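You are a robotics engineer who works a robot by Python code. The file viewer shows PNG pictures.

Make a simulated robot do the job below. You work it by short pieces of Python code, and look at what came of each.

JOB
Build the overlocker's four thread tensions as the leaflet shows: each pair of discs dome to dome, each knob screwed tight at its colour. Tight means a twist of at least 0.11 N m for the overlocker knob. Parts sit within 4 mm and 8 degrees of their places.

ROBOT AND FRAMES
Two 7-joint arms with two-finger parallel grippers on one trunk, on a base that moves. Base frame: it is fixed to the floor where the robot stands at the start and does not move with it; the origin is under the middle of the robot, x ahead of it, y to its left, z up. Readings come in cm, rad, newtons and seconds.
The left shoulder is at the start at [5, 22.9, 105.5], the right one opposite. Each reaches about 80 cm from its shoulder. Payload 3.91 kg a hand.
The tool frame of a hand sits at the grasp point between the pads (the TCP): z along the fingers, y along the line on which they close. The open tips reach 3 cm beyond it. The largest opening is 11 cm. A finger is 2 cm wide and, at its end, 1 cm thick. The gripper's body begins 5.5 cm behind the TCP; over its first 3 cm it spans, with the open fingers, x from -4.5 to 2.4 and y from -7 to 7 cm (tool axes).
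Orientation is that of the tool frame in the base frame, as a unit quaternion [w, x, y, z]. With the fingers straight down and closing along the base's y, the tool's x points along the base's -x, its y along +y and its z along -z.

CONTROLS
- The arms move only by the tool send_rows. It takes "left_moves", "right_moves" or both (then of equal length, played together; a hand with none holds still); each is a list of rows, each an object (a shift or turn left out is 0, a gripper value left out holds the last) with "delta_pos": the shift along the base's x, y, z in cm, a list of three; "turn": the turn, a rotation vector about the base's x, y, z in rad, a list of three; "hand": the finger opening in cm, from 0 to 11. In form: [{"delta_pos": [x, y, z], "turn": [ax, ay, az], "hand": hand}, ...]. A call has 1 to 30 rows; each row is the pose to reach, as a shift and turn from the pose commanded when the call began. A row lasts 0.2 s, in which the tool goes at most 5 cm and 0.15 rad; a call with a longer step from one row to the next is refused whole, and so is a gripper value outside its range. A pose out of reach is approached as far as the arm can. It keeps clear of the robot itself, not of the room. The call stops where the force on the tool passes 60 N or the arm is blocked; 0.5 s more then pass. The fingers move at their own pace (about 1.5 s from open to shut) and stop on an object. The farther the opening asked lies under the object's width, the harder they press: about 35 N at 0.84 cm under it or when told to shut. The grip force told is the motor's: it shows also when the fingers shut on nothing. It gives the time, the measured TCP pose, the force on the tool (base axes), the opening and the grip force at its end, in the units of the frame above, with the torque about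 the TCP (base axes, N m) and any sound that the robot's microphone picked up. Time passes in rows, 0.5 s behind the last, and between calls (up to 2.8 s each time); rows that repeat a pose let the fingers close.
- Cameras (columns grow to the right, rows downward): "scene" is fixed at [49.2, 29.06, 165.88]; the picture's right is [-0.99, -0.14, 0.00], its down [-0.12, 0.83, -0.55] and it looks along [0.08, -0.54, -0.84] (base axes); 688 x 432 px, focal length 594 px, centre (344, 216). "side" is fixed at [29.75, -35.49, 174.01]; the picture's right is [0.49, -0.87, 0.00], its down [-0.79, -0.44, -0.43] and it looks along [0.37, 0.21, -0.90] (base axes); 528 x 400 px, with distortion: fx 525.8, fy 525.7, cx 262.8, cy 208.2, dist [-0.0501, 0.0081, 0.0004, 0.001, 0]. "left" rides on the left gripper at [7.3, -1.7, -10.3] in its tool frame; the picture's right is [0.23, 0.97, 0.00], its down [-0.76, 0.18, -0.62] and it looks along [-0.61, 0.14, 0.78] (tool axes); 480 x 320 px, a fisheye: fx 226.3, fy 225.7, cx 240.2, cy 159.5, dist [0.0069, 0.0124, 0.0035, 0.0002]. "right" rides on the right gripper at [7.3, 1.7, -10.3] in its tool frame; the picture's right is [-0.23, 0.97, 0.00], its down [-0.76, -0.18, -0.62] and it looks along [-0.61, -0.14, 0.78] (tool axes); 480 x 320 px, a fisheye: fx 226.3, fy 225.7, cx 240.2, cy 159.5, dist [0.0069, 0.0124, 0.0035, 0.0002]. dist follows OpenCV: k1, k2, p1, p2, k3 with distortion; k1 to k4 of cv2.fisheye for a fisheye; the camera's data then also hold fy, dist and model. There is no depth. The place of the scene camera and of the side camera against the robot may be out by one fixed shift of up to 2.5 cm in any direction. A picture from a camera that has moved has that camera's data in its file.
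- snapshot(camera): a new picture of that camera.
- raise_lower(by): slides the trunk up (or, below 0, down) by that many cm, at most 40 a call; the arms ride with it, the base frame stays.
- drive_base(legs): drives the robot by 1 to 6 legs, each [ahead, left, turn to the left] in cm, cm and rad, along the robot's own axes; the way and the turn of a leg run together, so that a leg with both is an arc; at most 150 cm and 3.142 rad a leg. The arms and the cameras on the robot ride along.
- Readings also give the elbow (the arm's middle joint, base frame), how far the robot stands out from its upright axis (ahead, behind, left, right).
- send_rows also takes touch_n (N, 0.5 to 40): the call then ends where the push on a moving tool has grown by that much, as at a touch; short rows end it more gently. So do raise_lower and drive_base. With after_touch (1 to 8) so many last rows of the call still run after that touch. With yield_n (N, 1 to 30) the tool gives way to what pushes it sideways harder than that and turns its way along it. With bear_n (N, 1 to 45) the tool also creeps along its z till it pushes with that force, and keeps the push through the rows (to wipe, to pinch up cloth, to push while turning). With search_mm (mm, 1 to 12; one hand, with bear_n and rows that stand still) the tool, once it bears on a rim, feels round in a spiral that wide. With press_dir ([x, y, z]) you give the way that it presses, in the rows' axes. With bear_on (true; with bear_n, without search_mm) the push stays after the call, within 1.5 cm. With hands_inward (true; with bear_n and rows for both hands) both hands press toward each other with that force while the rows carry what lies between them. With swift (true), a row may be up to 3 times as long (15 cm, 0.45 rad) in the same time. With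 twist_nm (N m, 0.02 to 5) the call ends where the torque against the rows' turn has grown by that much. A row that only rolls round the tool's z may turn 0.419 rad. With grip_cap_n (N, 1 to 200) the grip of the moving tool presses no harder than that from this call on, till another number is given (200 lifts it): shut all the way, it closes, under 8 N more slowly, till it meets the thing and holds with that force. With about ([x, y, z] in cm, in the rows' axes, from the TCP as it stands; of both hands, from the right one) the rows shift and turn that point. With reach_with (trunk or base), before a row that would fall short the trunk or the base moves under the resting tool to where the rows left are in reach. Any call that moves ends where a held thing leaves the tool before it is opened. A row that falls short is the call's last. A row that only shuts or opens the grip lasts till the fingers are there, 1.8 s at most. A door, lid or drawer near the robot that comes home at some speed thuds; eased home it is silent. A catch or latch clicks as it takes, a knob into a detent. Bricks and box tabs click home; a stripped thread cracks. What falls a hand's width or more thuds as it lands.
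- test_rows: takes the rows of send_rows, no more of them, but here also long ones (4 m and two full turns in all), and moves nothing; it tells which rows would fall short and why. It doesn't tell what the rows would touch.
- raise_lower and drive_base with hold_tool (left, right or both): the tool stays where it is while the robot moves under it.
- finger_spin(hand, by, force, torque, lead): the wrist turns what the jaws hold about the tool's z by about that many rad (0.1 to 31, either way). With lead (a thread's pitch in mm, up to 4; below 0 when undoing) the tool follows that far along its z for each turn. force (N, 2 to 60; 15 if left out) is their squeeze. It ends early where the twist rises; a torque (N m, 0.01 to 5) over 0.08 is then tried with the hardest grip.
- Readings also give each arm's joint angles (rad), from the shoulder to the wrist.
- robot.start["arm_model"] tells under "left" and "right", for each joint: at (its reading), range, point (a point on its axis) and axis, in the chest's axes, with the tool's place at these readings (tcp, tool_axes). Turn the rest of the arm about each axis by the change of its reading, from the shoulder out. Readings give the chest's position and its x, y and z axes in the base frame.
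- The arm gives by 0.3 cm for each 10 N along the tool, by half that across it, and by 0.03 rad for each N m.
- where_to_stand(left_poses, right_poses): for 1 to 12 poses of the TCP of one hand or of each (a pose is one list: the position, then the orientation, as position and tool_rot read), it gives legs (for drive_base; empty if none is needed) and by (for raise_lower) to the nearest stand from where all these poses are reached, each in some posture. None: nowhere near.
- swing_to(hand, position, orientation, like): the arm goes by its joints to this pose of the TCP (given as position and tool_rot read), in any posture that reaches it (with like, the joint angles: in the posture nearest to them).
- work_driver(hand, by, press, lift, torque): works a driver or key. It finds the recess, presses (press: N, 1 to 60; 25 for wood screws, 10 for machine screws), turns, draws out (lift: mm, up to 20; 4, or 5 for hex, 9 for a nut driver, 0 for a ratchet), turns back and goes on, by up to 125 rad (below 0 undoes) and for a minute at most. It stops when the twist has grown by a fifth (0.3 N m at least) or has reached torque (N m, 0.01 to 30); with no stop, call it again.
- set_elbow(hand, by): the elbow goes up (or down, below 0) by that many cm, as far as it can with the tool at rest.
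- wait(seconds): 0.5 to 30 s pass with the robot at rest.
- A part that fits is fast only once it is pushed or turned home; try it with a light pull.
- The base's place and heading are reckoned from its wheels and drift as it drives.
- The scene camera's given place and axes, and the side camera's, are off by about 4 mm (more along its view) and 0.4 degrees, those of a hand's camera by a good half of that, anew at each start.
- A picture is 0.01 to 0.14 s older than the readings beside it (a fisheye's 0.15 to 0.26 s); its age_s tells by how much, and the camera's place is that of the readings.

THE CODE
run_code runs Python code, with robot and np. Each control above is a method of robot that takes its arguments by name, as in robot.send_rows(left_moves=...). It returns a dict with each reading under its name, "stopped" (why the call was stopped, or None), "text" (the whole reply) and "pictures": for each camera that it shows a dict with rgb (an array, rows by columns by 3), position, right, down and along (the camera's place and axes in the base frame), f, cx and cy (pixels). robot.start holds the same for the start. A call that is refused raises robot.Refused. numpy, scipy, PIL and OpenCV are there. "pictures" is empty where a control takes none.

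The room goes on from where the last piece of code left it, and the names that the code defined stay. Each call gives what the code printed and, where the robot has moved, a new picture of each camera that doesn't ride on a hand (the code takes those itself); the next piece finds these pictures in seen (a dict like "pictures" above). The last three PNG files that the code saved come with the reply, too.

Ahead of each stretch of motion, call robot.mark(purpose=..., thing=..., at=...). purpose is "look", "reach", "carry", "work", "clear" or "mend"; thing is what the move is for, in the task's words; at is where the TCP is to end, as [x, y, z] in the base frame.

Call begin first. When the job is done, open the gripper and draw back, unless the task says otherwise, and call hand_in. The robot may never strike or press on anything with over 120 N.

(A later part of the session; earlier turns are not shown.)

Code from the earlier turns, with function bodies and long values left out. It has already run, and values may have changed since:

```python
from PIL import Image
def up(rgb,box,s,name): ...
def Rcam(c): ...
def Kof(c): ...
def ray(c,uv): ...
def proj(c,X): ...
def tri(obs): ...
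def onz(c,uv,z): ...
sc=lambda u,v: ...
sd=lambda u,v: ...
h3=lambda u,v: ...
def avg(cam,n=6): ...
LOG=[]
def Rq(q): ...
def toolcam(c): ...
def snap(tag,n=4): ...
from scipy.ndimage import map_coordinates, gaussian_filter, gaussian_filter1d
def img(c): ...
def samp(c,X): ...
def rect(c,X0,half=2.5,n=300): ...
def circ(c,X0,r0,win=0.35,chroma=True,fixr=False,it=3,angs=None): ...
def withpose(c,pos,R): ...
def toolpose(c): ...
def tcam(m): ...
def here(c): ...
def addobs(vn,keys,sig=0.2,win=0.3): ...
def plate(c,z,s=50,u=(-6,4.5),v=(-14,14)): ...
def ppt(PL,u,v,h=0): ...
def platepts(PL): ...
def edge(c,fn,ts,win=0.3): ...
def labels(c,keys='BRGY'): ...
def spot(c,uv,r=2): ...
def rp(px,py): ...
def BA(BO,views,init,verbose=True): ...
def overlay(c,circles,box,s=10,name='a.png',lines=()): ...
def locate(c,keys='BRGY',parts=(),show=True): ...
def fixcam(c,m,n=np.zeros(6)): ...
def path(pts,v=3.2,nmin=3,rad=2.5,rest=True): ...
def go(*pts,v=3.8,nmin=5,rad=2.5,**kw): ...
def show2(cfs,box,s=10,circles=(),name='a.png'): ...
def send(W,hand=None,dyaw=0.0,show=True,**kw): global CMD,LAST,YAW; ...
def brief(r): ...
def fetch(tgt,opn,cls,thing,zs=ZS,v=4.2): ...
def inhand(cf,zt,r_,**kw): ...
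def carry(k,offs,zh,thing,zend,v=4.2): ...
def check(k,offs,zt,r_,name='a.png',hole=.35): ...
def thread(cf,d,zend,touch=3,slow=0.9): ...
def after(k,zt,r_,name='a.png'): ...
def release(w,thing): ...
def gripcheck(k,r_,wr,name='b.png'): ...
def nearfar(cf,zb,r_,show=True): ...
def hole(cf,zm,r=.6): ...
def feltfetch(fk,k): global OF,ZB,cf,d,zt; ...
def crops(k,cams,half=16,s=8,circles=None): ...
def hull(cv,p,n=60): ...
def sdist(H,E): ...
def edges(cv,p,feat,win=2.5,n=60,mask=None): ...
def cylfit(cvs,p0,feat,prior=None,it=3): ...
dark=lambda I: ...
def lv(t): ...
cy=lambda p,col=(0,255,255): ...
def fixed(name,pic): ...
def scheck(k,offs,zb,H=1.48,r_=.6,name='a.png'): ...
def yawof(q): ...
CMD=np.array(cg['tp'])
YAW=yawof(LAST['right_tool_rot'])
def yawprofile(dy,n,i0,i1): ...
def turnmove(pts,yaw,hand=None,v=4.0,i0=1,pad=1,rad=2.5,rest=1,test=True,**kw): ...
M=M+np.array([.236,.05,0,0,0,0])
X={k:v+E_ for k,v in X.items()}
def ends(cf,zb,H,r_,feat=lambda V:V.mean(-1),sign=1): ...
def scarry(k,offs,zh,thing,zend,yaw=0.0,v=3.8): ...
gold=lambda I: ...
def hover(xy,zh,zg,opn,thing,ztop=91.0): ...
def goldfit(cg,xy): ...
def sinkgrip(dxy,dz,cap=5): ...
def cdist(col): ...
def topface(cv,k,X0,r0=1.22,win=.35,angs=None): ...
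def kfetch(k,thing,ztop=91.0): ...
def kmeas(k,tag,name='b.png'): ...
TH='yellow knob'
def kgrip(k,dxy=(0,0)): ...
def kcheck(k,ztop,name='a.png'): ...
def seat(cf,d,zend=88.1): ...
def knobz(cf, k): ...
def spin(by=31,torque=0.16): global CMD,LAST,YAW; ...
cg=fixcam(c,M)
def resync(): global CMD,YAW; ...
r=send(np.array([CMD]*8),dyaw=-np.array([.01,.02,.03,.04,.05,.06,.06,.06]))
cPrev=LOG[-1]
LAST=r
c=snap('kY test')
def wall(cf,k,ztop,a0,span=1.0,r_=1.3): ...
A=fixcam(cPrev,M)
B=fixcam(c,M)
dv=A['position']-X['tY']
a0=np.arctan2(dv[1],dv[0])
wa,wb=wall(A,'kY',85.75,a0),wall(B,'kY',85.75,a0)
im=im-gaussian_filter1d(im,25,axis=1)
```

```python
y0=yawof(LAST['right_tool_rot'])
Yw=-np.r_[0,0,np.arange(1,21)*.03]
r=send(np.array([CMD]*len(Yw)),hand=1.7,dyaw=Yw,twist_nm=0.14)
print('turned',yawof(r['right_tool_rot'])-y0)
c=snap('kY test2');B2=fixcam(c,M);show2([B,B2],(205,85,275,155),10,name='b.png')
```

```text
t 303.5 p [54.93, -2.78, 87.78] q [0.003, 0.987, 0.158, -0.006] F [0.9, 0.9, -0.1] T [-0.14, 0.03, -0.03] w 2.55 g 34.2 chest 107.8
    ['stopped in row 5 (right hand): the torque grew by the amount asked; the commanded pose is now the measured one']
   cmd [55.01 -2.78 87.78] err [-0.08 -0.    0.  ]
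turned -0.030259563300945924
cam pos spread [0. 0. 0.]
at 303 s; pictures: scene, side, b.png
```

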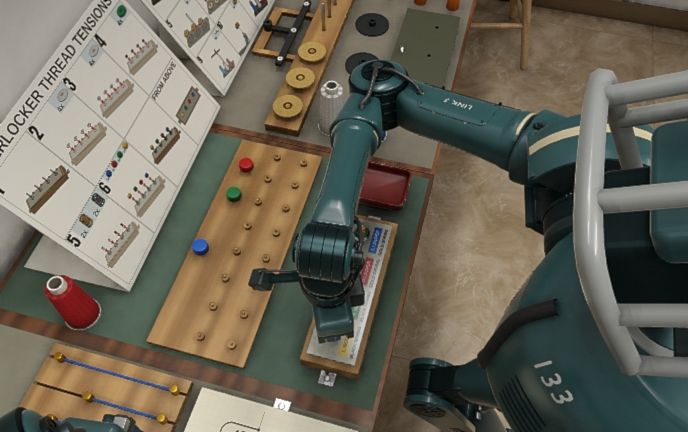

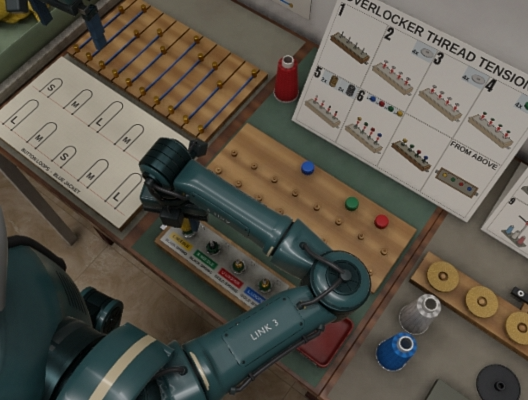

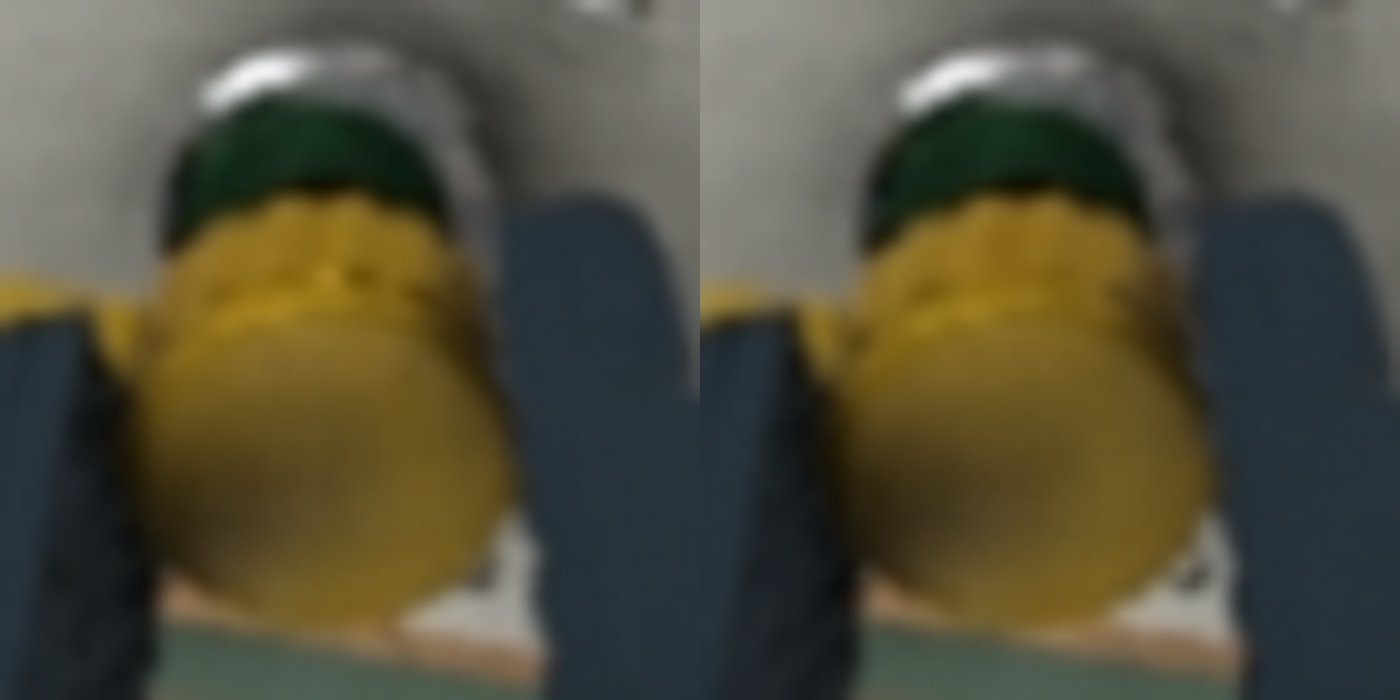

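```python
resync()
release(3.9,TH)
def kfetch(k,thing,yaw=np.radians(-20),ztop=92.0):
    t=np.r_[X[k][:2],82.55];robot.mark(purpose='reach',thing=thing,at=[float(x) for x in t.round(2)])
    turnmove([[CMD[0],CMD[1],ztop],[t[0],t[1],88.5],t],yaw,hand=3.7,v=4.2,i0=2,pad=2,grip_cap_n=200)
    return kmeas(k,'around '+k)
TH='green knob'
cg,rel=kfetch('kG',TH);print(LAST['right_elbow'],LAST['right_joint angles'])
```

```text
resync [55.02 -2.78 87.86] -161.8
t 304.2 p [54.93, -2.77, 87.79] q [0.003, 0.987, 0.159, -0.006] F [0.1, -0.5, 0.5] T [-0.02, 0.03, -0.03] w 3.96 g 0.2 chest 107.8
    ['right_mean force: [0.02, 0.11, 0.15]']
   cmd [55.02 -2.78 87.86] err [-0.09  0.01 -0.07]
t 309.4 p [76.22, -26.95, 82.53] q [0.005, 0.172, 0.985, 0.0] F [0.3, -0.5, -1.0] T [-0.01, -0.01, -0.01] w 3.71 g 0.0 chest 107.65
   cmd [ 76.27 -26.99  82.55] err [-0.05  0.04 -0.02]
cam pos spread [0. 0. 0.]
knob rel [-0.048 -0.045 -2.293] 1.265 0.019
[48.18, -38.02, 103.28] [1.379, 0.764, -1.442, 1.218, -1.705, 1.51, -2.349]
at 309 s; pictures: scene, side, b.png
```

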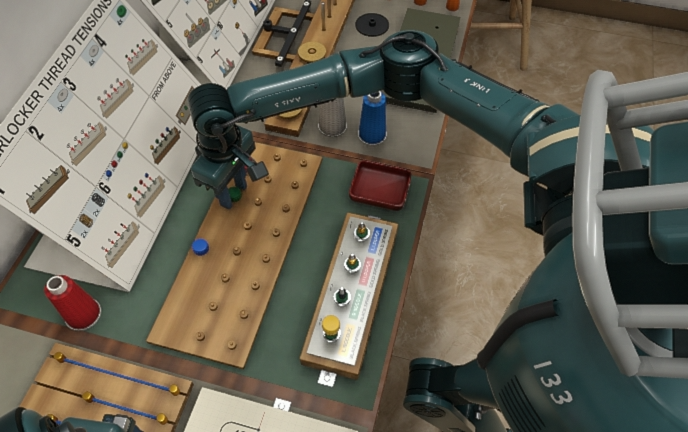

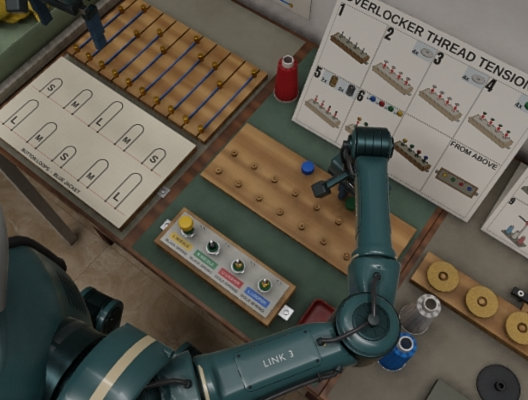

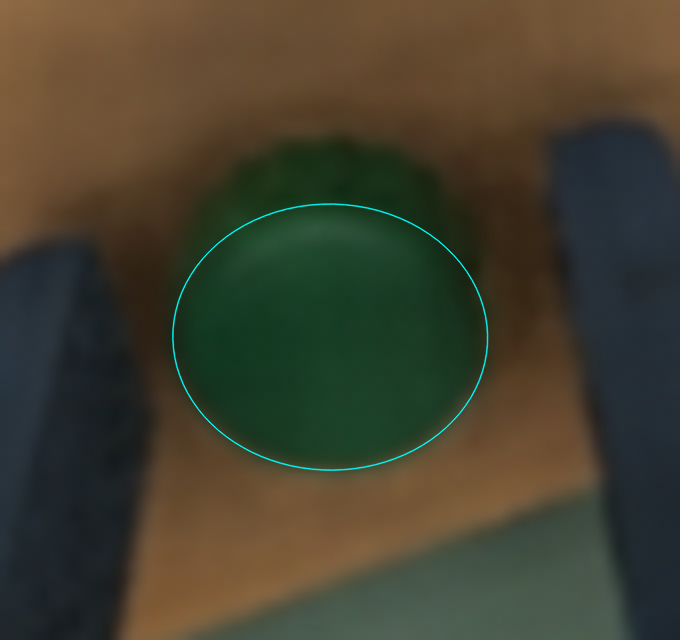

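```python
def kgrip(k,cg,rel):
    global LAST,CMD
    z=cg['tR'][:,2];w=np.cross(z,[0,0,-1.]);print('tilt',w.round(4))
    if np.linalg.norm(w)<0.005: w=w*0
    shift=np.cross(w,[0,0,-2.9]) if w.any() else np.zeros(3)
    axis_at=cg['tR'][:,2]*(-rel[2]);d=(rel-axis_at-shift)[:2]+0.02*(-cg['tR'][:2,0])
    dp=np.r_[d,0];print('shift',dp.round(3))
    r=robot.send_rows(right_moves=[{'delta_pos':[float(x) for x in dp],'turn':[float(x) for x in w],'hand':h} for h in (3.1,2.5,2.15)]);LAST=r;CMD=CMD+dp;brief(r)
    assert 2.3<r['right_gripper_width']<2.9 and r['right_finger_force']>6
    return kmeas(k,'grip '+k)
cg,rel=kgrip('kG',cg,rel);KT=-rel[2]
scarry('G',np.array([0.03,0.02]),89.65,TH,88.5)
cf,rel=kcheck('kG',KT)
```

```text
tilt [0.0029 0.0118 0.    ]
shift [-0.022 -0.053  0.   ]
t 310.3 p [76.32, -27.03, 82.63] q [-0.001, 0.171, 0.985, 0.003] F [-1.0, 1.3, 0.7] T [-0.02, 0.01, 0.02] w 2.56 g 16.1 chest 107.65
    ['right_mean force: [-0.18, -0.04, 0.22]']
cam pos spread [0. 0. 0.]
knob rel [-0.021  0.031 -2.356] 1.252 0.031
t 314.4 p [54.18, -8.59, 89.67] q [0.001, -0.004, 1.0, 0.003] F [0.5, 0.3, -0.9] T [-0.01, -0.01, 0.0] w 2.56 g 16.0 chest 107.65
   cmd [54.28 -8.71 89.65] err [-0.1   0.12  0.02]
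cam pos spread [0. 0. 0.]
located [54.243 -8.627 89.744] corr [ 0.0693 -0.0221  0.0436 -0.0004 -0.0001  0.0006] rms 0.72
knob rel [-0.163 -0.039 -2.356] 1.167 0.098 axis needs [ 0.069 -0.062 -4.621]
at 314 s; pictures: scene, side, b.png, a.png
```

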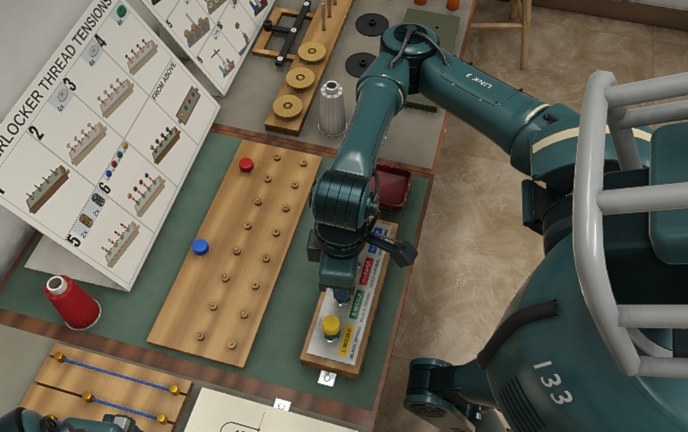

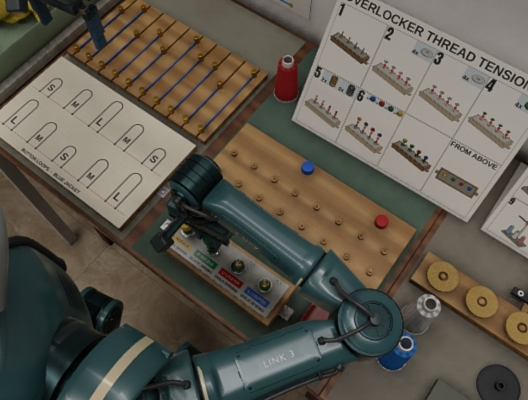

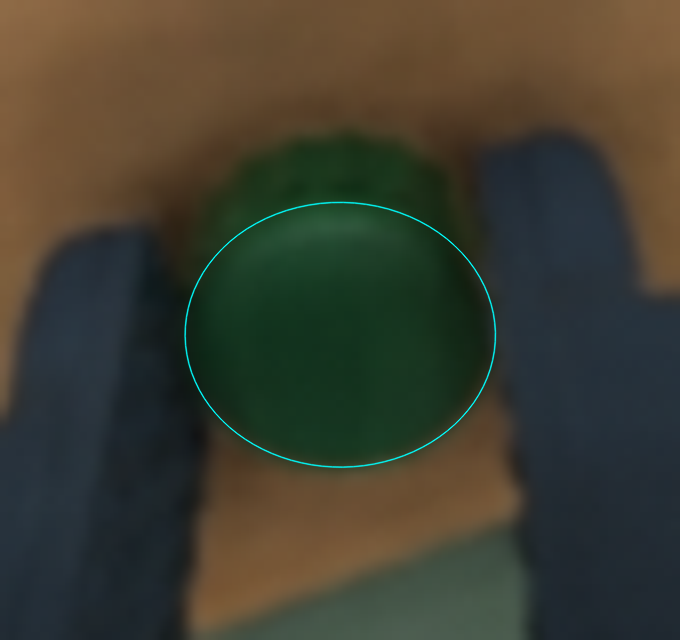

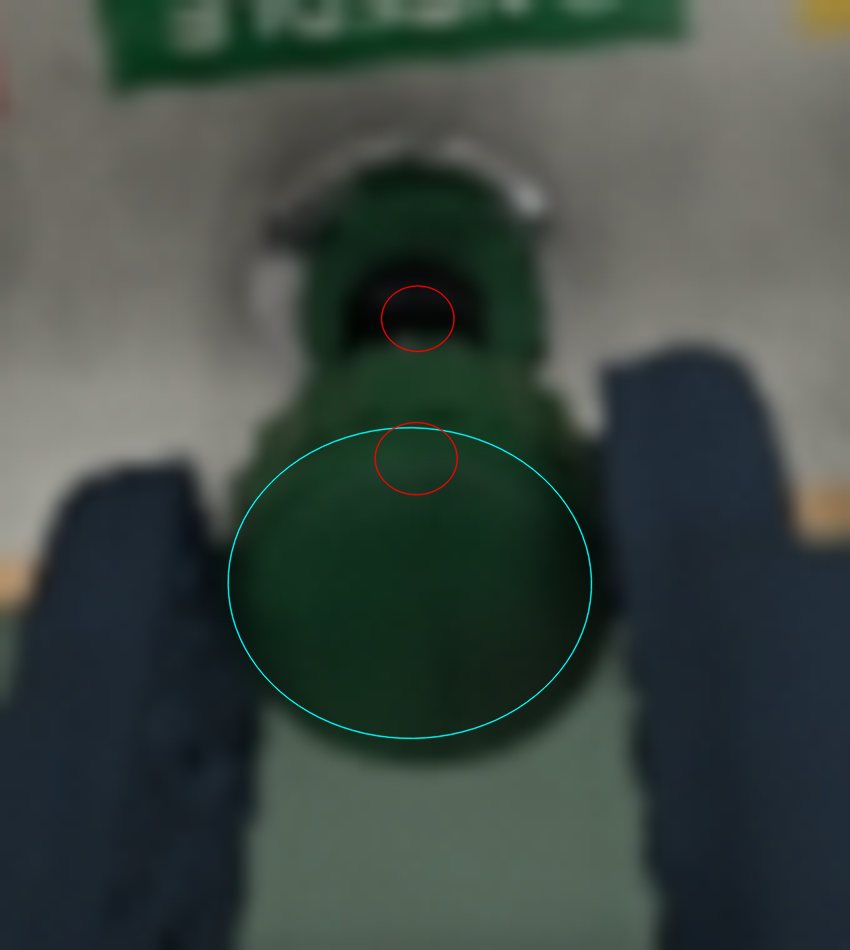

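```python
def startthread(k,thing):
    robot.mark(purpose='work',thing=thing,at=[float(X['t'+k[1]][0].round(2)),float(X['t'+k[1]][1].round(2)),87.9])
    Yw=-np.cumsum([.15,.3]+[.4]*8+[.3,.15])
    r=send(np.array([CMD]*len(Yw)),dyaw=Yw,bear_n=4,twist_nm=0.12);print(r['right_elbow'],r['right_joint angles']);return r
r=seat(cf,np.array([.07,-.05]))
cf,rel=kcheck('kG',KT)
if r['stopped'] and 88.3<cf['tp'][2]<88.75: r=startthread('kG',TH)
```

```text
t 316.2 p [54.21, -8.71, 89.09] q [0.0, -0.002, 1.0, 0.002] F [-0.5, 0.1, 0.1] T [-0.01, 0.01, 0.01] w 2.56 g 16.0 chest 107.59
    ["stopped in row 6 (right hand): the force on the tool changed by as much as was asked; the commanded pose now lies on the row's line, as far along as the tool got"]
   cmd [54.35 -8.76 89.09] err [-0.14  0.05  0.  ]
cam pos spread [0. 0. 0.]
located [54.362 -8.712 89.089] corr [ 0.1053 -0.0121  0.0478 -0.0001 -0.0001 -0.0003] rms 0.74
knob rel [-0.144 -0.017 -2.356] 1.205 0.086 axis needs [-0.05   0.023 -3.966]
at 316 s; pictures: scene, side, a.png
```

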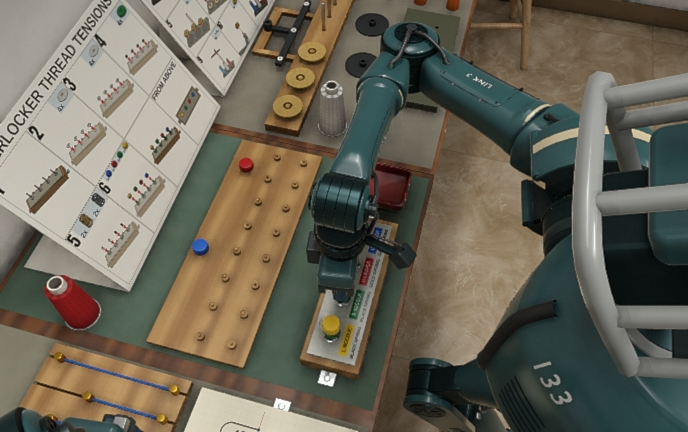

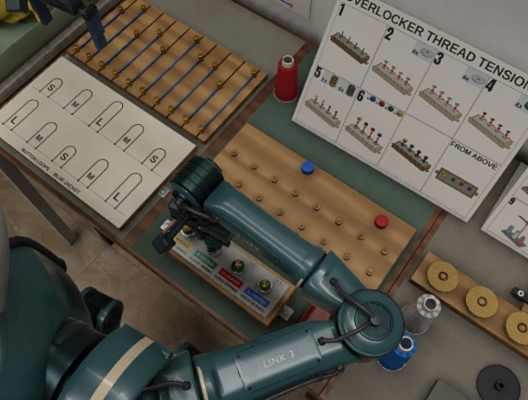

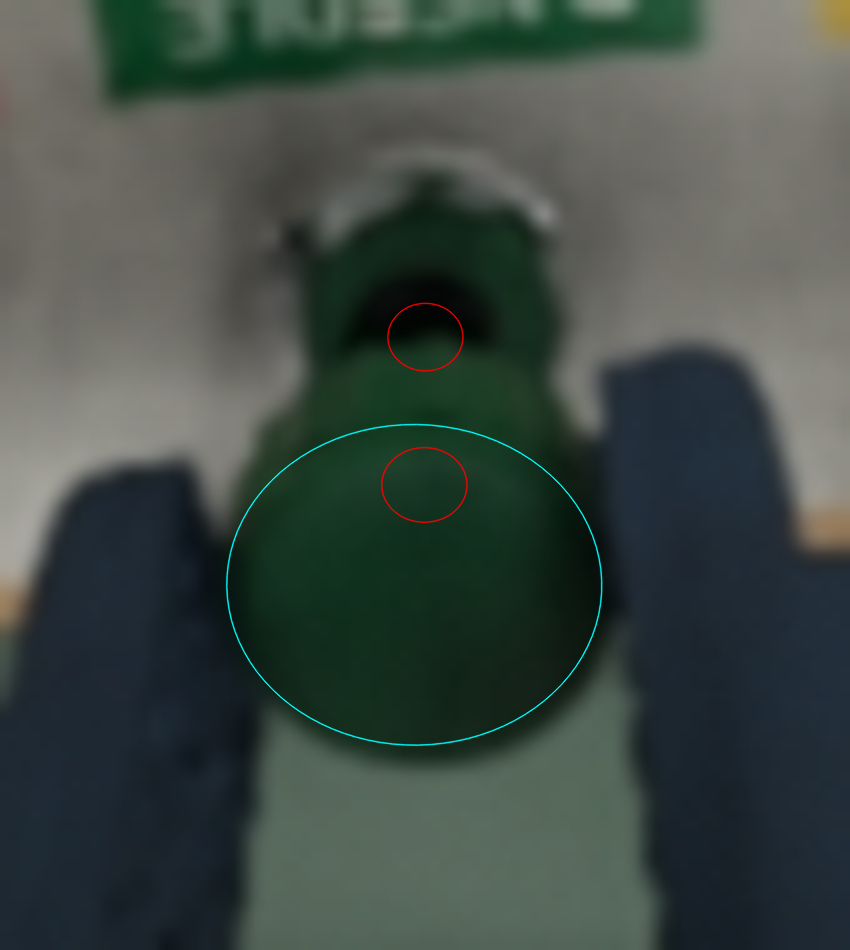

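```python
def seat2(cf,d,zend=88.15):
    xy=CMD[:2]+d;dz=CMD[2]-cf['tp'][2];Z=np.r_[cf['tp'][2]+.02,np.arange(cf['tp'][2]-.08,zend,-.13)]
    return send(np.array([np.r_[xy,q+dz] for q in Z]),touch_n=3)
r=seat2(cf,np.array([-.065,.04]))
cf,rel=kcheck('kG',KT)
if r['stopped'] and 88.3<cf['tp'][2]<88.75: r=startthread('kG',TH)
```

```text
t 318.2 p [54.3, -8.82, 88.44] q [0.0, -0.002, 1.0, 0.002] F [-0.8, 0.1, 0.5] T [-0.06, 0.02, 0.01] w 2.56 g 16.4 chest 107.59
    ["stopped in row 8 (right hand): the force on the tool changed by as much as was asked; the commanded pose now lies on the row's line, as far along as the tool got"]
   cmd [54.29 -8.72 88.44] err [ 0.01 -0.1   0.  ]
cam pos spread [0. 0. 0.]
located [54.307 -8.705 88.535] corr [-0.0117  0.0569  0.1115 -0.0002  0.0001  0.0001] rms 0.8
knob rel [-0.217 -0.048 -2.356] 1.188 0.088 axis needs [ 0.005  0.016 -3.411]
t 321.3 p [54.13, -8.65, 88.44] q [0.003, 0.887, -0.461, 0.0] F [1.3, -2.5, 3.4] T [-0.02, 0.05, 0.02] w 2.56 g 16.0 chest 107.59
   cmd [54.29 -8.72 88.44] err [-0.16  0.07  0.  ]
[48.32, -37.59, 101.78] [1.302, 0.738, -1.285, 2.21, -1.667, 1.777, 2.395]
at 321 s; pictures: scene, side, a.png
```

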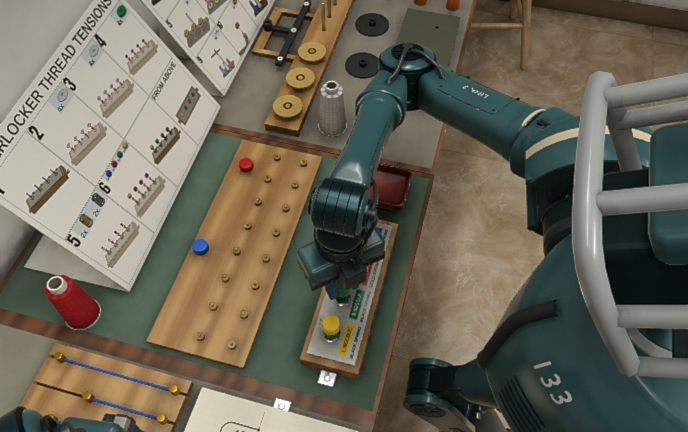

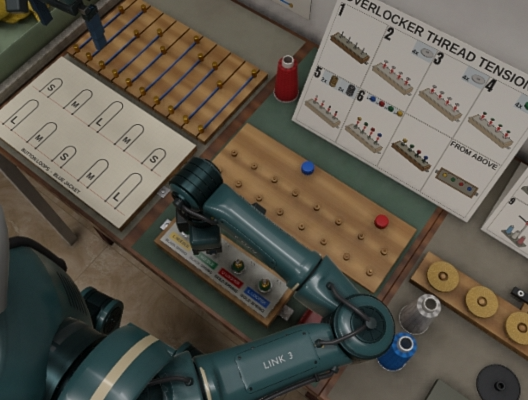

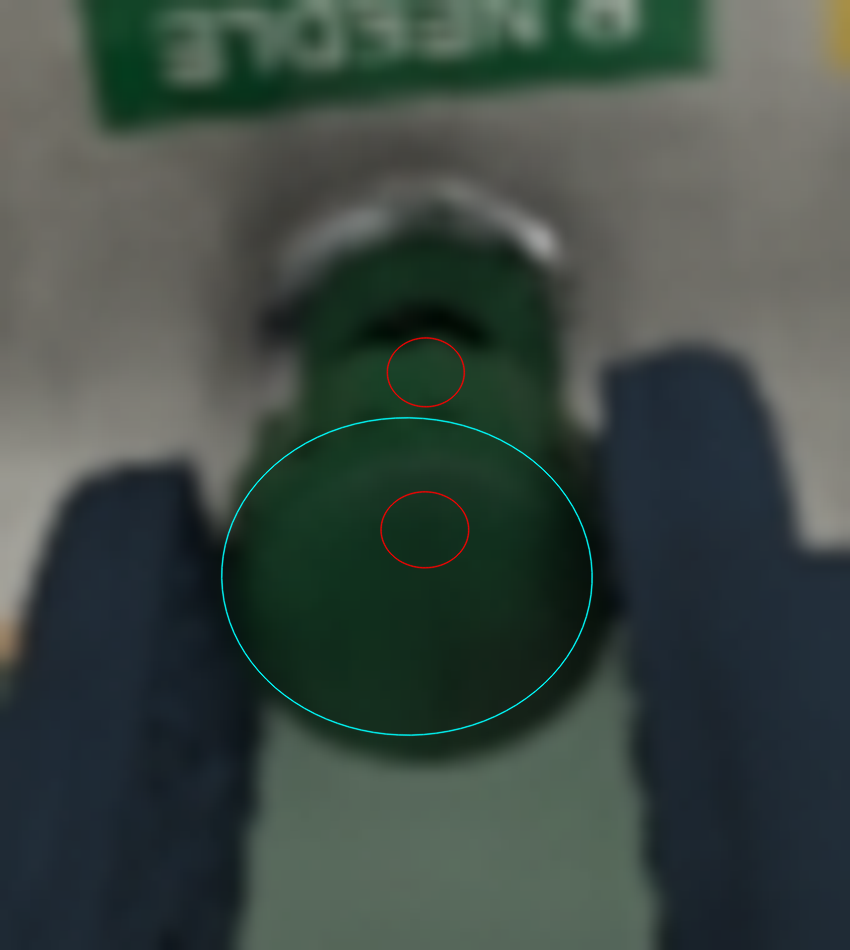

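```python
def knobz(cf,k):
    p=X['t'+k[1]];dv=p-cf['position'];a=np.degrees(np.arctan2(dv[1],dv[0]));th=np.radians(a+np.r_[-40:41:4])
    z0=cf['tp'][2]-2.25;rr=np.linspace(.8,1.8,101)
    G=np.stack([p[0]+np.outer(np.cos(th),rr),p[1]+np.outer(np.sin(th),rr),np.full((len(th),len(rr)),z0)],-1)
    g=np.linalg.norm(gaussian_filter1d(samp(cf,G),4,axis=1,order=1,mode='nearest'),axis=-1);e=np.median((rr[g.argmax(1)]-1.28)/np.cos(th-np.radians(a)))
    return round(z0+e*(cf['position'][2]-z0)/(np.hypot(*dv[:2])+1.28),2)
print('yellow ref',knobz(B2,'kY'))
r=spin()
c=snap('spun kG');cg=fixcam(c,M);print(cg['tp'],knobz(cg,'kG'));up(c['rgb'],(120,40,360,200),5,'a.png')
```

```text
yellow ref 85.79
t 387.4 p [54.24, -8.76, 87.97] q [-0.004, 0.841, -0.541, -0.004] F [-0.8, 0.1, 0.7] T [0.01, 0.0, 0.0] w 4.07 g 0.0 chest 107.59
    ['right_mean force: [0.33, 0.06, 0.04]', 'fingers rolled: 19.024', 'strokes: 7']
stopped: None | j [1.084, 0.686, -1.054, 2.215, -1.765, 1.929, 2.539] elbow [47.43, -36.14, 96.32]
cam pos spread [0. 0. 0.]
[54.25668555 -8.77874429 88.03622943] 85.7
at 387 s; pictures: scene, side, a.png
```

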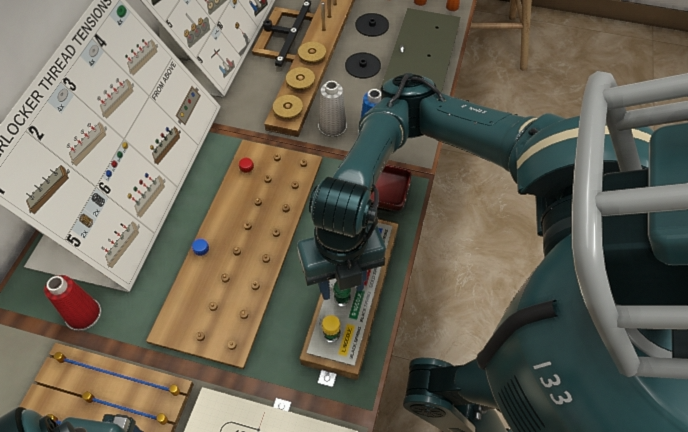

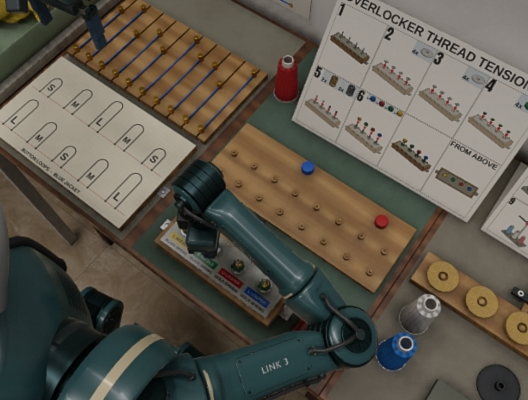

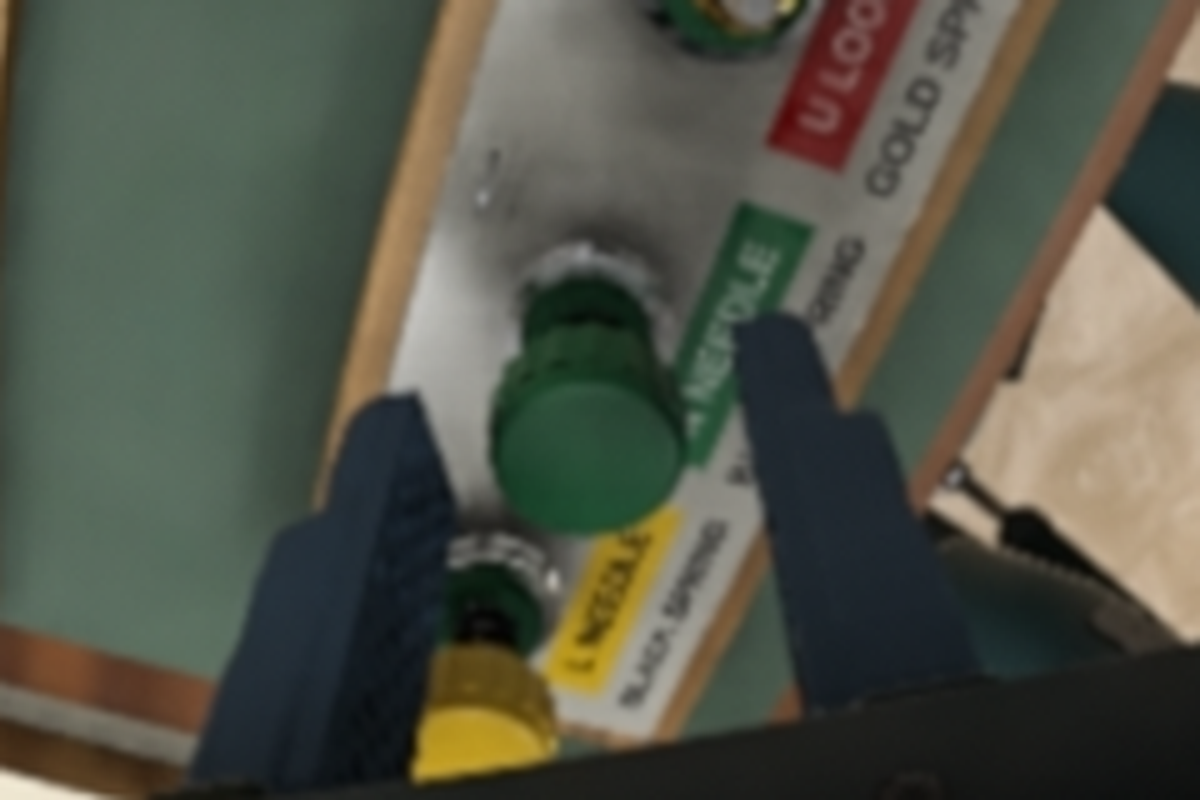

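```python
r=spin()
c=snap('spun kG 2');cg=fixcam(c,M);print(cg['tp'],knobz(cg,'kG'));up(c['rgb'],(100,40,380,200),5,'a.png')
```

```text
t 412.2 p [54.2, -8.53, 88.0] q [-0.003, 0.994, -0.109, 0.0] F [-0.1, -0.4, -0.8] T [-0.02, 0.0, -0.04] w 4.11 g 0.2 chest 107.59
    ['right_mean force: [-0.09, 0.04, 0.21]', 'fingers rolled: 2.845', 'strokes: 3', 'stopped: the twist at the wrist rose to the torque asked for']
stopped: the twist at the wrist rose to the torque asked for | j [1.117, 0.696, -1.096, 2.215, -1.754, 1.902, 1.625] elbow [47.53, -36.66, 97.53]
cam pos spread [0. 0. 0.]
[54.2288712  -8.65097522 87.92998659] 85.72
at 412 s; pictures: scene, side, a.png
```

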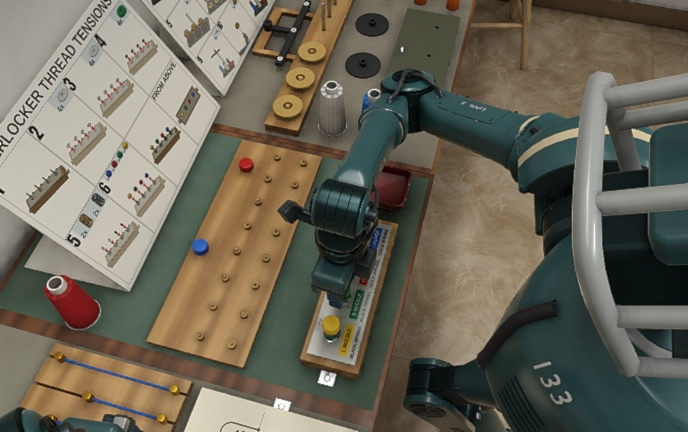

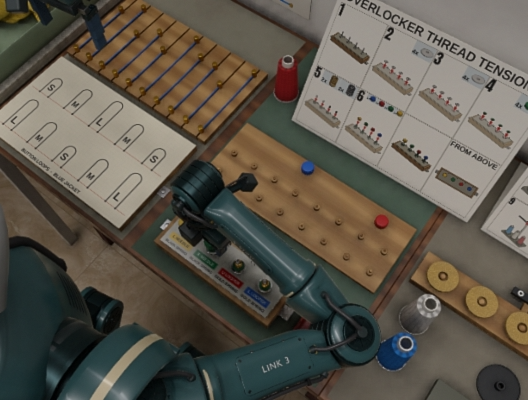

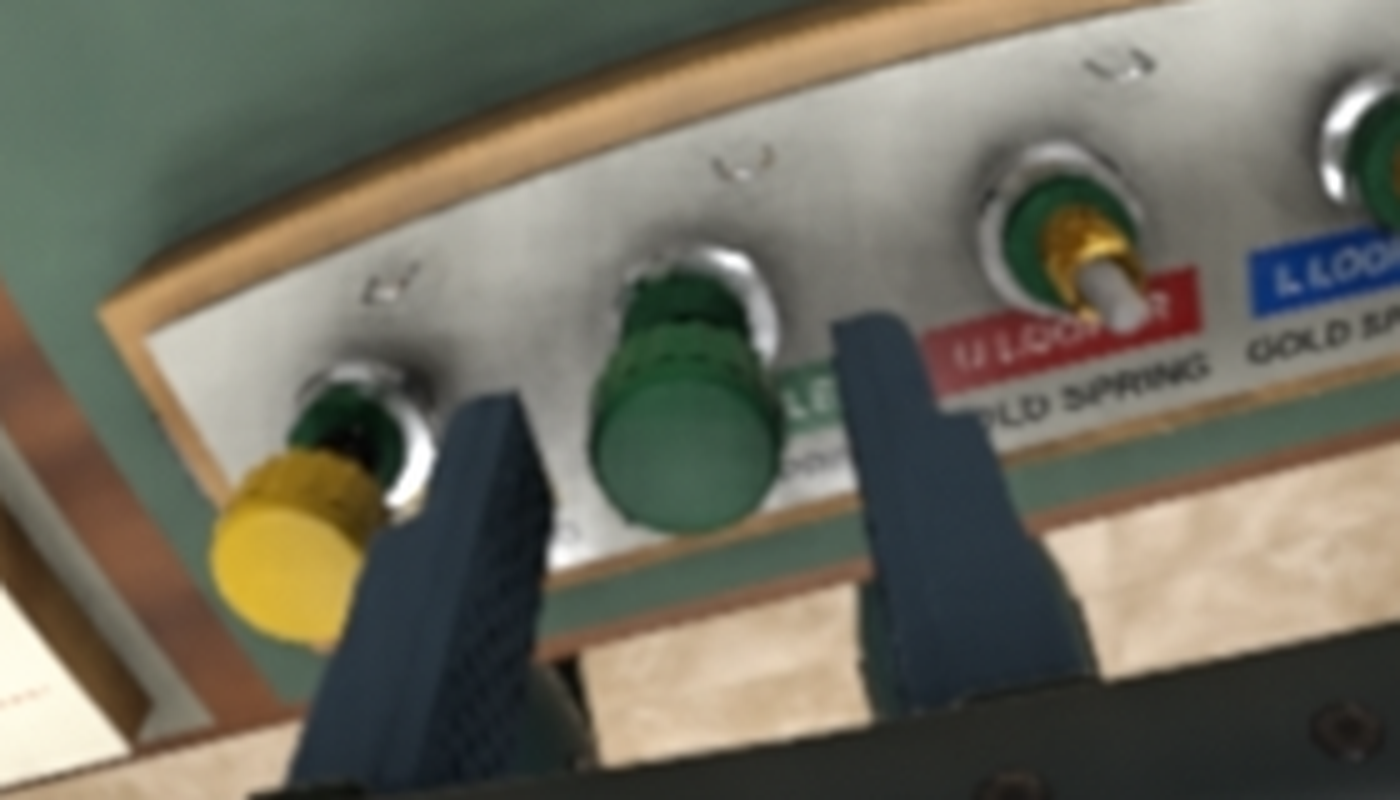

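```python
def clearup(thing,dyaw=1.2,to=None):
    resync();t=np.r_[CMD[:2]+([2.0,-1.5] if to is None else to),93.0];robot.mark(purpose='clear',thing=thing,at=[float(x) for x in t.round(2)])
    r=turnmove([[CMD[0],CMD[1],92.0],t],YAW+dyaw,v=3,i0=0,pad=0,rest=0,rad=1.5);print('elbow',r['right_elbow'],r['right_joint angles']);return r
r=clearup(TH)
```

```text
resync [54.23 -8.65 87.93] -192.5
t 414.7 p [56.28, -10.16, 93.06] q [-0.001, 0.881, 0.472, -0.002] F [-0.2, 0.1, 0.4] T [0.03, 0.03, 0.01] w 4.11 g 0.1 chest 107.16
   cmd [ 56.23 -10.15  93.  ] err [ 0.05 -0.01  0.06]
elbow [48.16, -38.51, 106.26] [1.513, 0.787, -1.335, 2.14, -1.494, 1.756, 0.372]
at 415 s; pictures: scene, side
```

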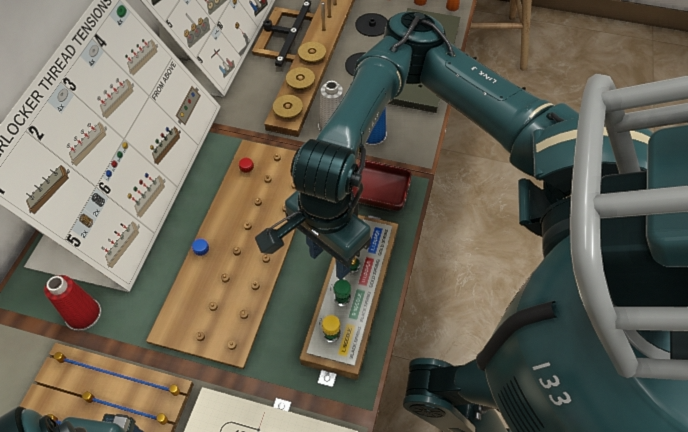

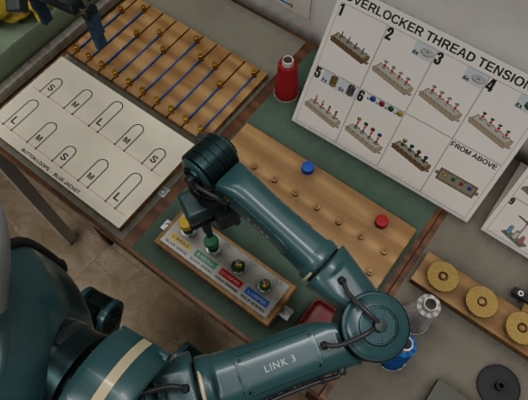

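```python
def kfetch2(k,thing,yaw=np.radians(-25)):
    t=np.r_[X[k][:2],82.55];robot.mark(purpose='reach',thing=thing,at=[float(x) for x in t.round(2)])
    turnmove([[t[0],t[1],88.5],t],yaw,hand=3.7,v=4.2,i0=0,pad=2,grip_cap_n=200);print(LAST['right_elbow'],LAST['right_joint angles'])
    return kmeas(k,'around '+k,'c.png')
TH='red knob'
cg,rel=kfetch2('kR',TH)
assert np.hypot(*rel[:2])<.4
cg,rel=kgrip('kR',cg,rel);KT=-rel[2]
scarry('R',np.array([0.0,0.04]),89.6,TH,88.5)
cf,rel=kcheck('kR',KT)
```

```text
t 418.3 p [75.53, -33.75, 82.59] q [-0.002, 0.216, 0.976, -0.001] F [-0.9, -0.3, -0.5] T [0.01, -0.02, 0.03] w 3.69 g 0.0 chest 107.31
   cmd [ 75.59 -33.69  82.55] err [-0.06 -0.06  0.04]
[46.17, -40.06, 103.35] [1.368, 0.857, -1.408, 1.145, -1.698, 1.529, -2.426]
cam pos spread [0. 0. 0.]
knob rel [-0.009  0.142 -2.388] 1.258 0.011
tilt [ 0.0034 -0.0032  0.    ]
shift [0.017 0.141 0.   ]
t 419.2 p [75.53, -33.63, 82.58] q [-0.002, 0.216, 0.976, -0.003] F [-0.3, 0.1, 0.8] T [0.0, 0.02, 0.02] w 2.64 g 19.2 chest 107.31
    ['right_mean force: [-0.59, 0.6, 0.03]']
cam pos spread [0. 0. 0.]
knob rel [-0.055  0.042 -2.291] 1.267 0.02
t 423.5 p [53.59, -14.67, 89.61] q [0.0, -0.003, 1.0, -0.001] F [0.0, 0.7, -0.6] T [0.0, -0.01, 0.03] w 2.64 g 19.1 chest 107.67
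   cmd [ 53.55 -14.68  89.6 ] err [0.04 0.01 0.01]
cam pos spread [0. 0. 0.]
located [ 53.603 -14.692  89.724] corr [ 0.0042 -0.0552  0.1217  0.0001 -0.     -0.0003] rms 0.58
knob rel [-0.058  0.013 -2.291] 1.241 0.03 axis needs [-0.051  0.051 -4.6  ]
at 423 s; pictures: scene, side, c.png, b.png, a.png
```

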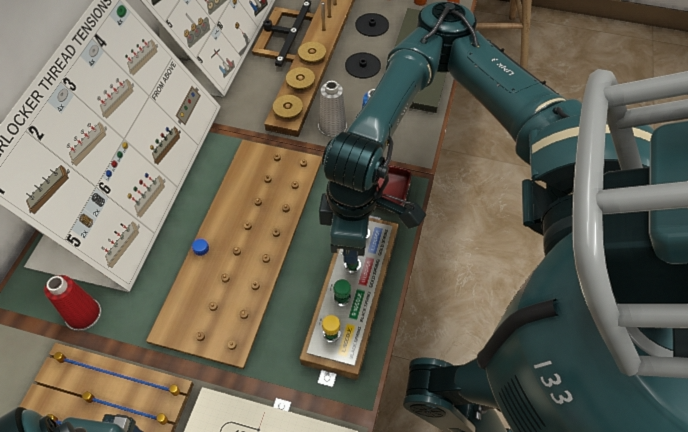

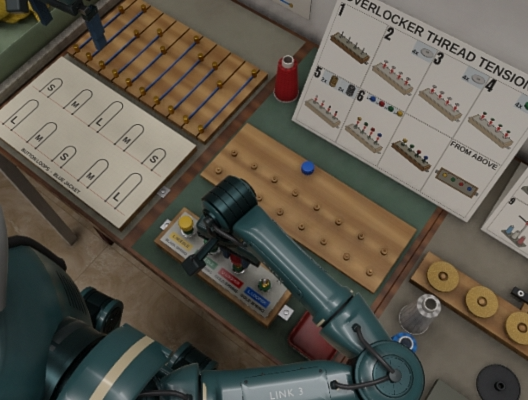

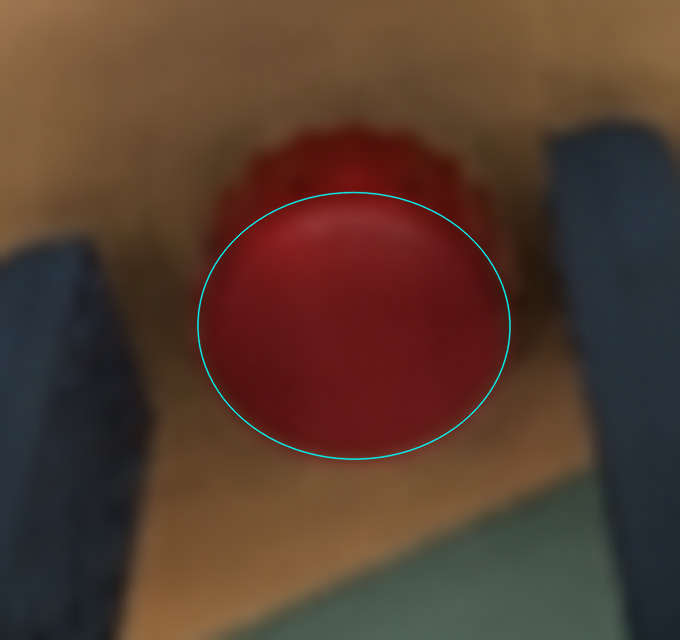

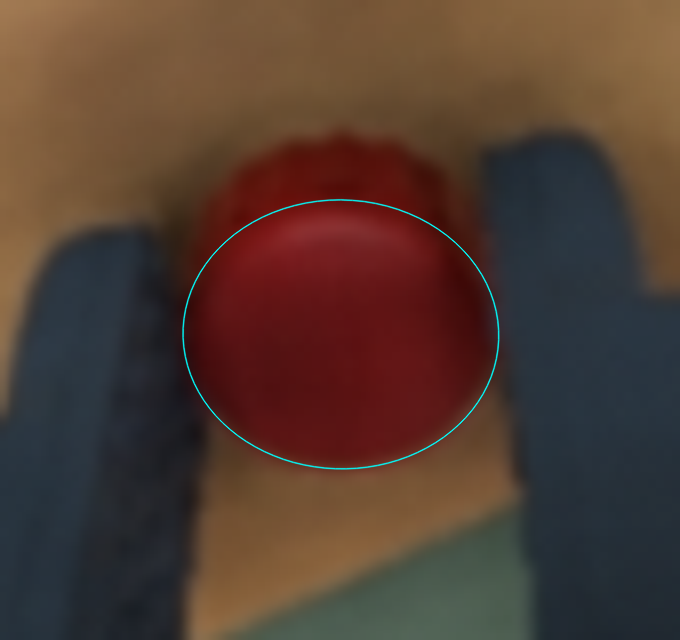

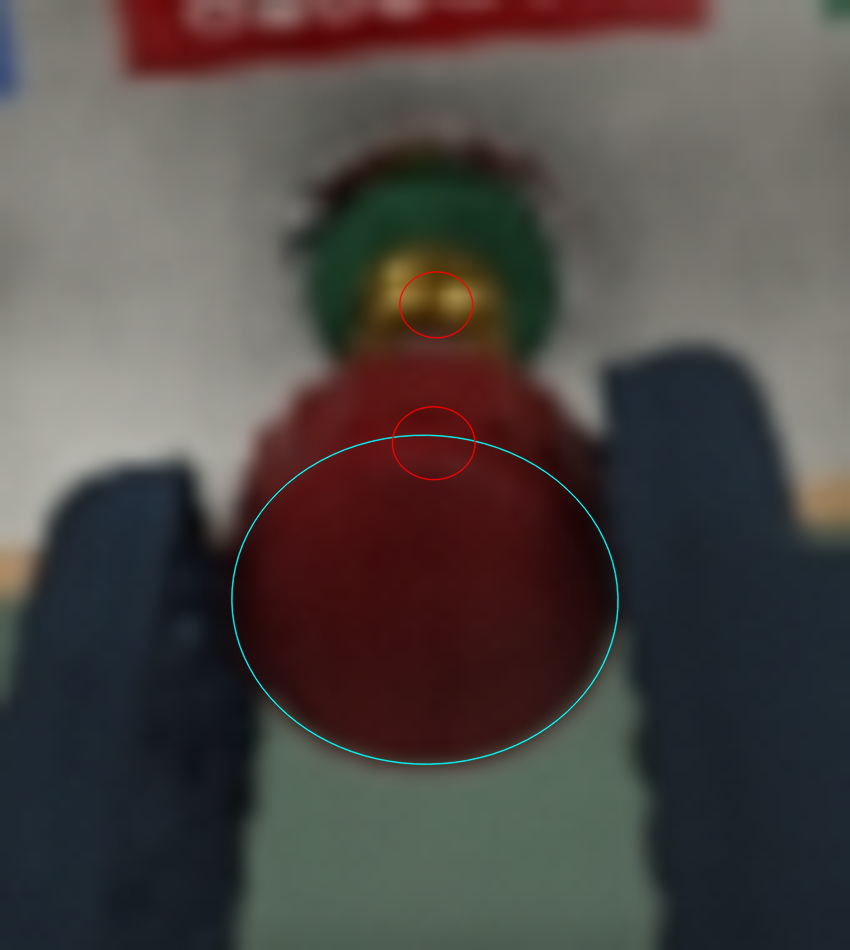

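```python
r=seat(cf,np.array([-.08,.06]))
cf,rel=kcheck('kR',KT)
if r['stopped'] and 88.3<cf['tp'][2]<88.75: r=startthread('kR',TH)
```

```text
t 425.8 p [53.3, -14.56, 88.61] q [0.0, -0.003, 1.0, -0.001] F [-0.7, 0.6, 0.1] T [0.02, -0.01, 0.0] w 2.64 g 19.0 chest 107.66
    ["stopped in row 9 (right hand): the force on the tool changed by as much as was asked; the commanded pose now lies on the row's line, as far along as the tool got"]
   cmd [ 53.47 -14.62  88.61] err [-0.17  0.06  0.  ]
cam pos spread [0. 0. 0.]
located [ 53.516 -14.624  88.564] corr [ 0.1444 -0.0771  0.0554  0.0001 -0.0002 -0.0003] rms 0.73
knob rel [-0.076  0.019 -2.291] 1.255 0.04 axis needs [ 0.036 -0.017 -3.44 ]
t 428.9 p [53.59, -14.67, 88.46] q [-0.002, 0.888, -0.46, 0.003] F [-0.9, 0.1, 2.0] T [0.03, 0.05, 0.0] w 2.64 g 19.3 chest 107.66
   cmd [ 53.47 -14.62  88.61] err [ 0.12 -0.05 -0.15]
[43.05, -42.71, 102.53] [1.258, 0.972, -1.234, 2.293, -1.658, 1.738, 2.241]
at 429 s; pictures: scene, side, a.png
```

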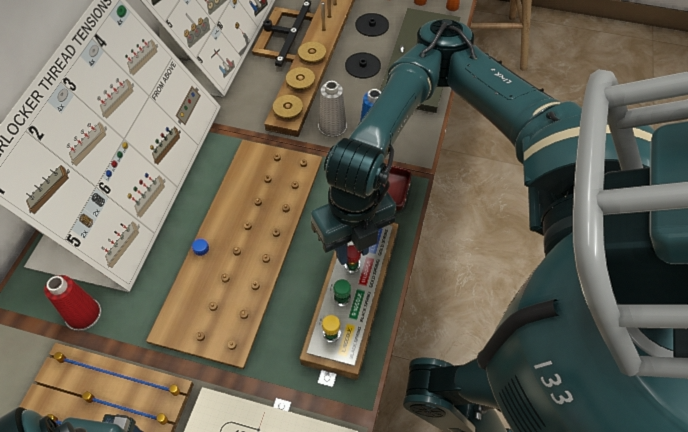

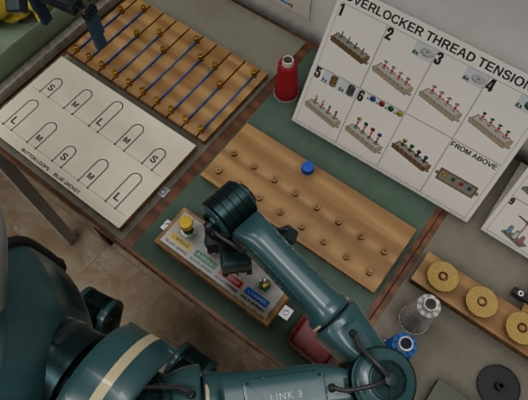

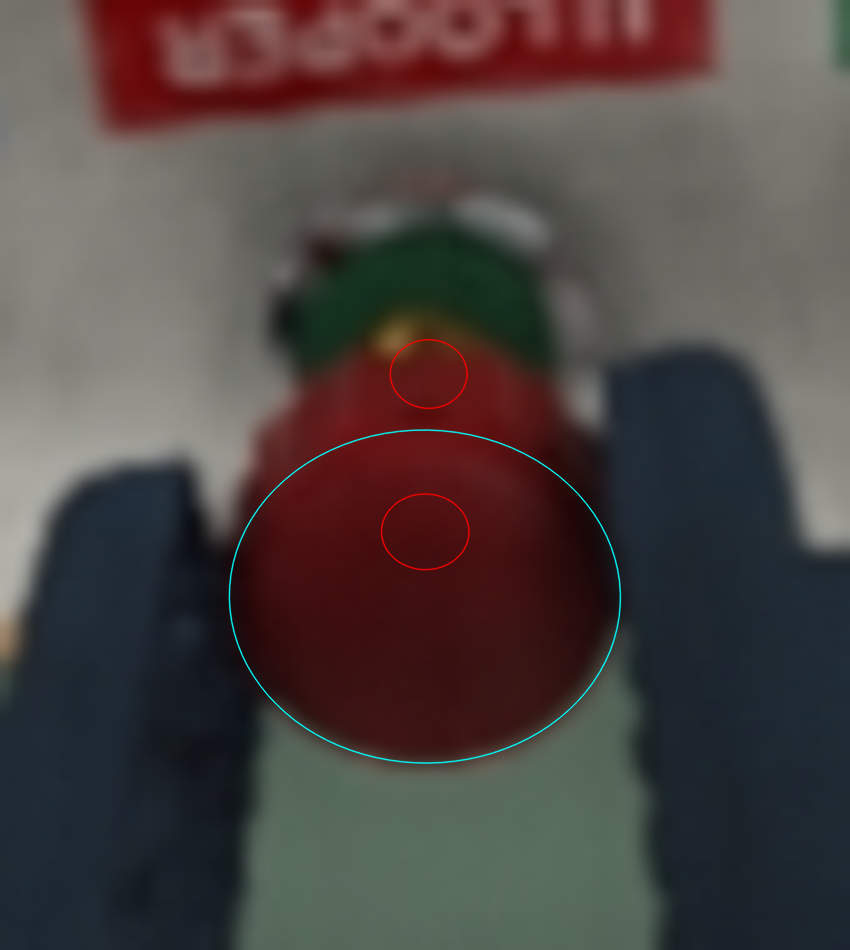

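```python
r=spin()
c=snap('spun kR');cg=fixcam(c,M);z=knobz(cg,'kR');print(cg['tp'],z)
if not r['stopped'] and z<86.0:
    r=spin()
    c=snap('spun kR 2');cg=fixcam(c,M);print(cg['tp'],knobz(cg,'kR'))
up(c['rgb'],(100,40,380,200),5,'a.png')
```

```text
t 497.4 p [53.45, -14.59, 88.05] q [-0.001, 0.791, -0.612, 0.001] F [-0.4, 1.0, -0.1] T [-0.02, -0.02, 0.01] w 4.12 g 0.1 chest 107.81
    ['right_mean force: [-0.11, 0.13, -0.24]', 'fingers rolled: 19.199', 'strokes: 7']
stopped: None | j [0.934, 0.86, -0.883, 2.292, -1.775, 1.957, 2.567] elbow [42.85, -40.64, 96.17]
cam pos spread [0. 0. 0.]
[ 53.47903851 -14.62928108  88.02678653] 85.68
t 523.1 p [53.44, -14.49, 88.07] q [-0.001, 0.975, -0.222, 0.003] F [-0.3, 0.4, 0.7] T [-0.01, -0.04, 0.0] w 4.08 g 0.1 chest 107.81
    ['right_mean force: [-0.15, -0.03, -0.27]', 'fingers rolled: 2.793', 'strokes: 3', 'stopped: the twist at the wrist rose to the torque asked for']
stopped: the twist at the wrist rose to the torque asked for | j [0.958, 0.876, -0.915, 2.295, -1.768, 1.932, 1.703] elbow [42.71, -40.84, 96.78]
cam pos spread [0. 0. 0.]
[ 53.50632059 -14.61031346  88.00583237] 85.68
at 523 s; pictures: scene, side, a.png
```

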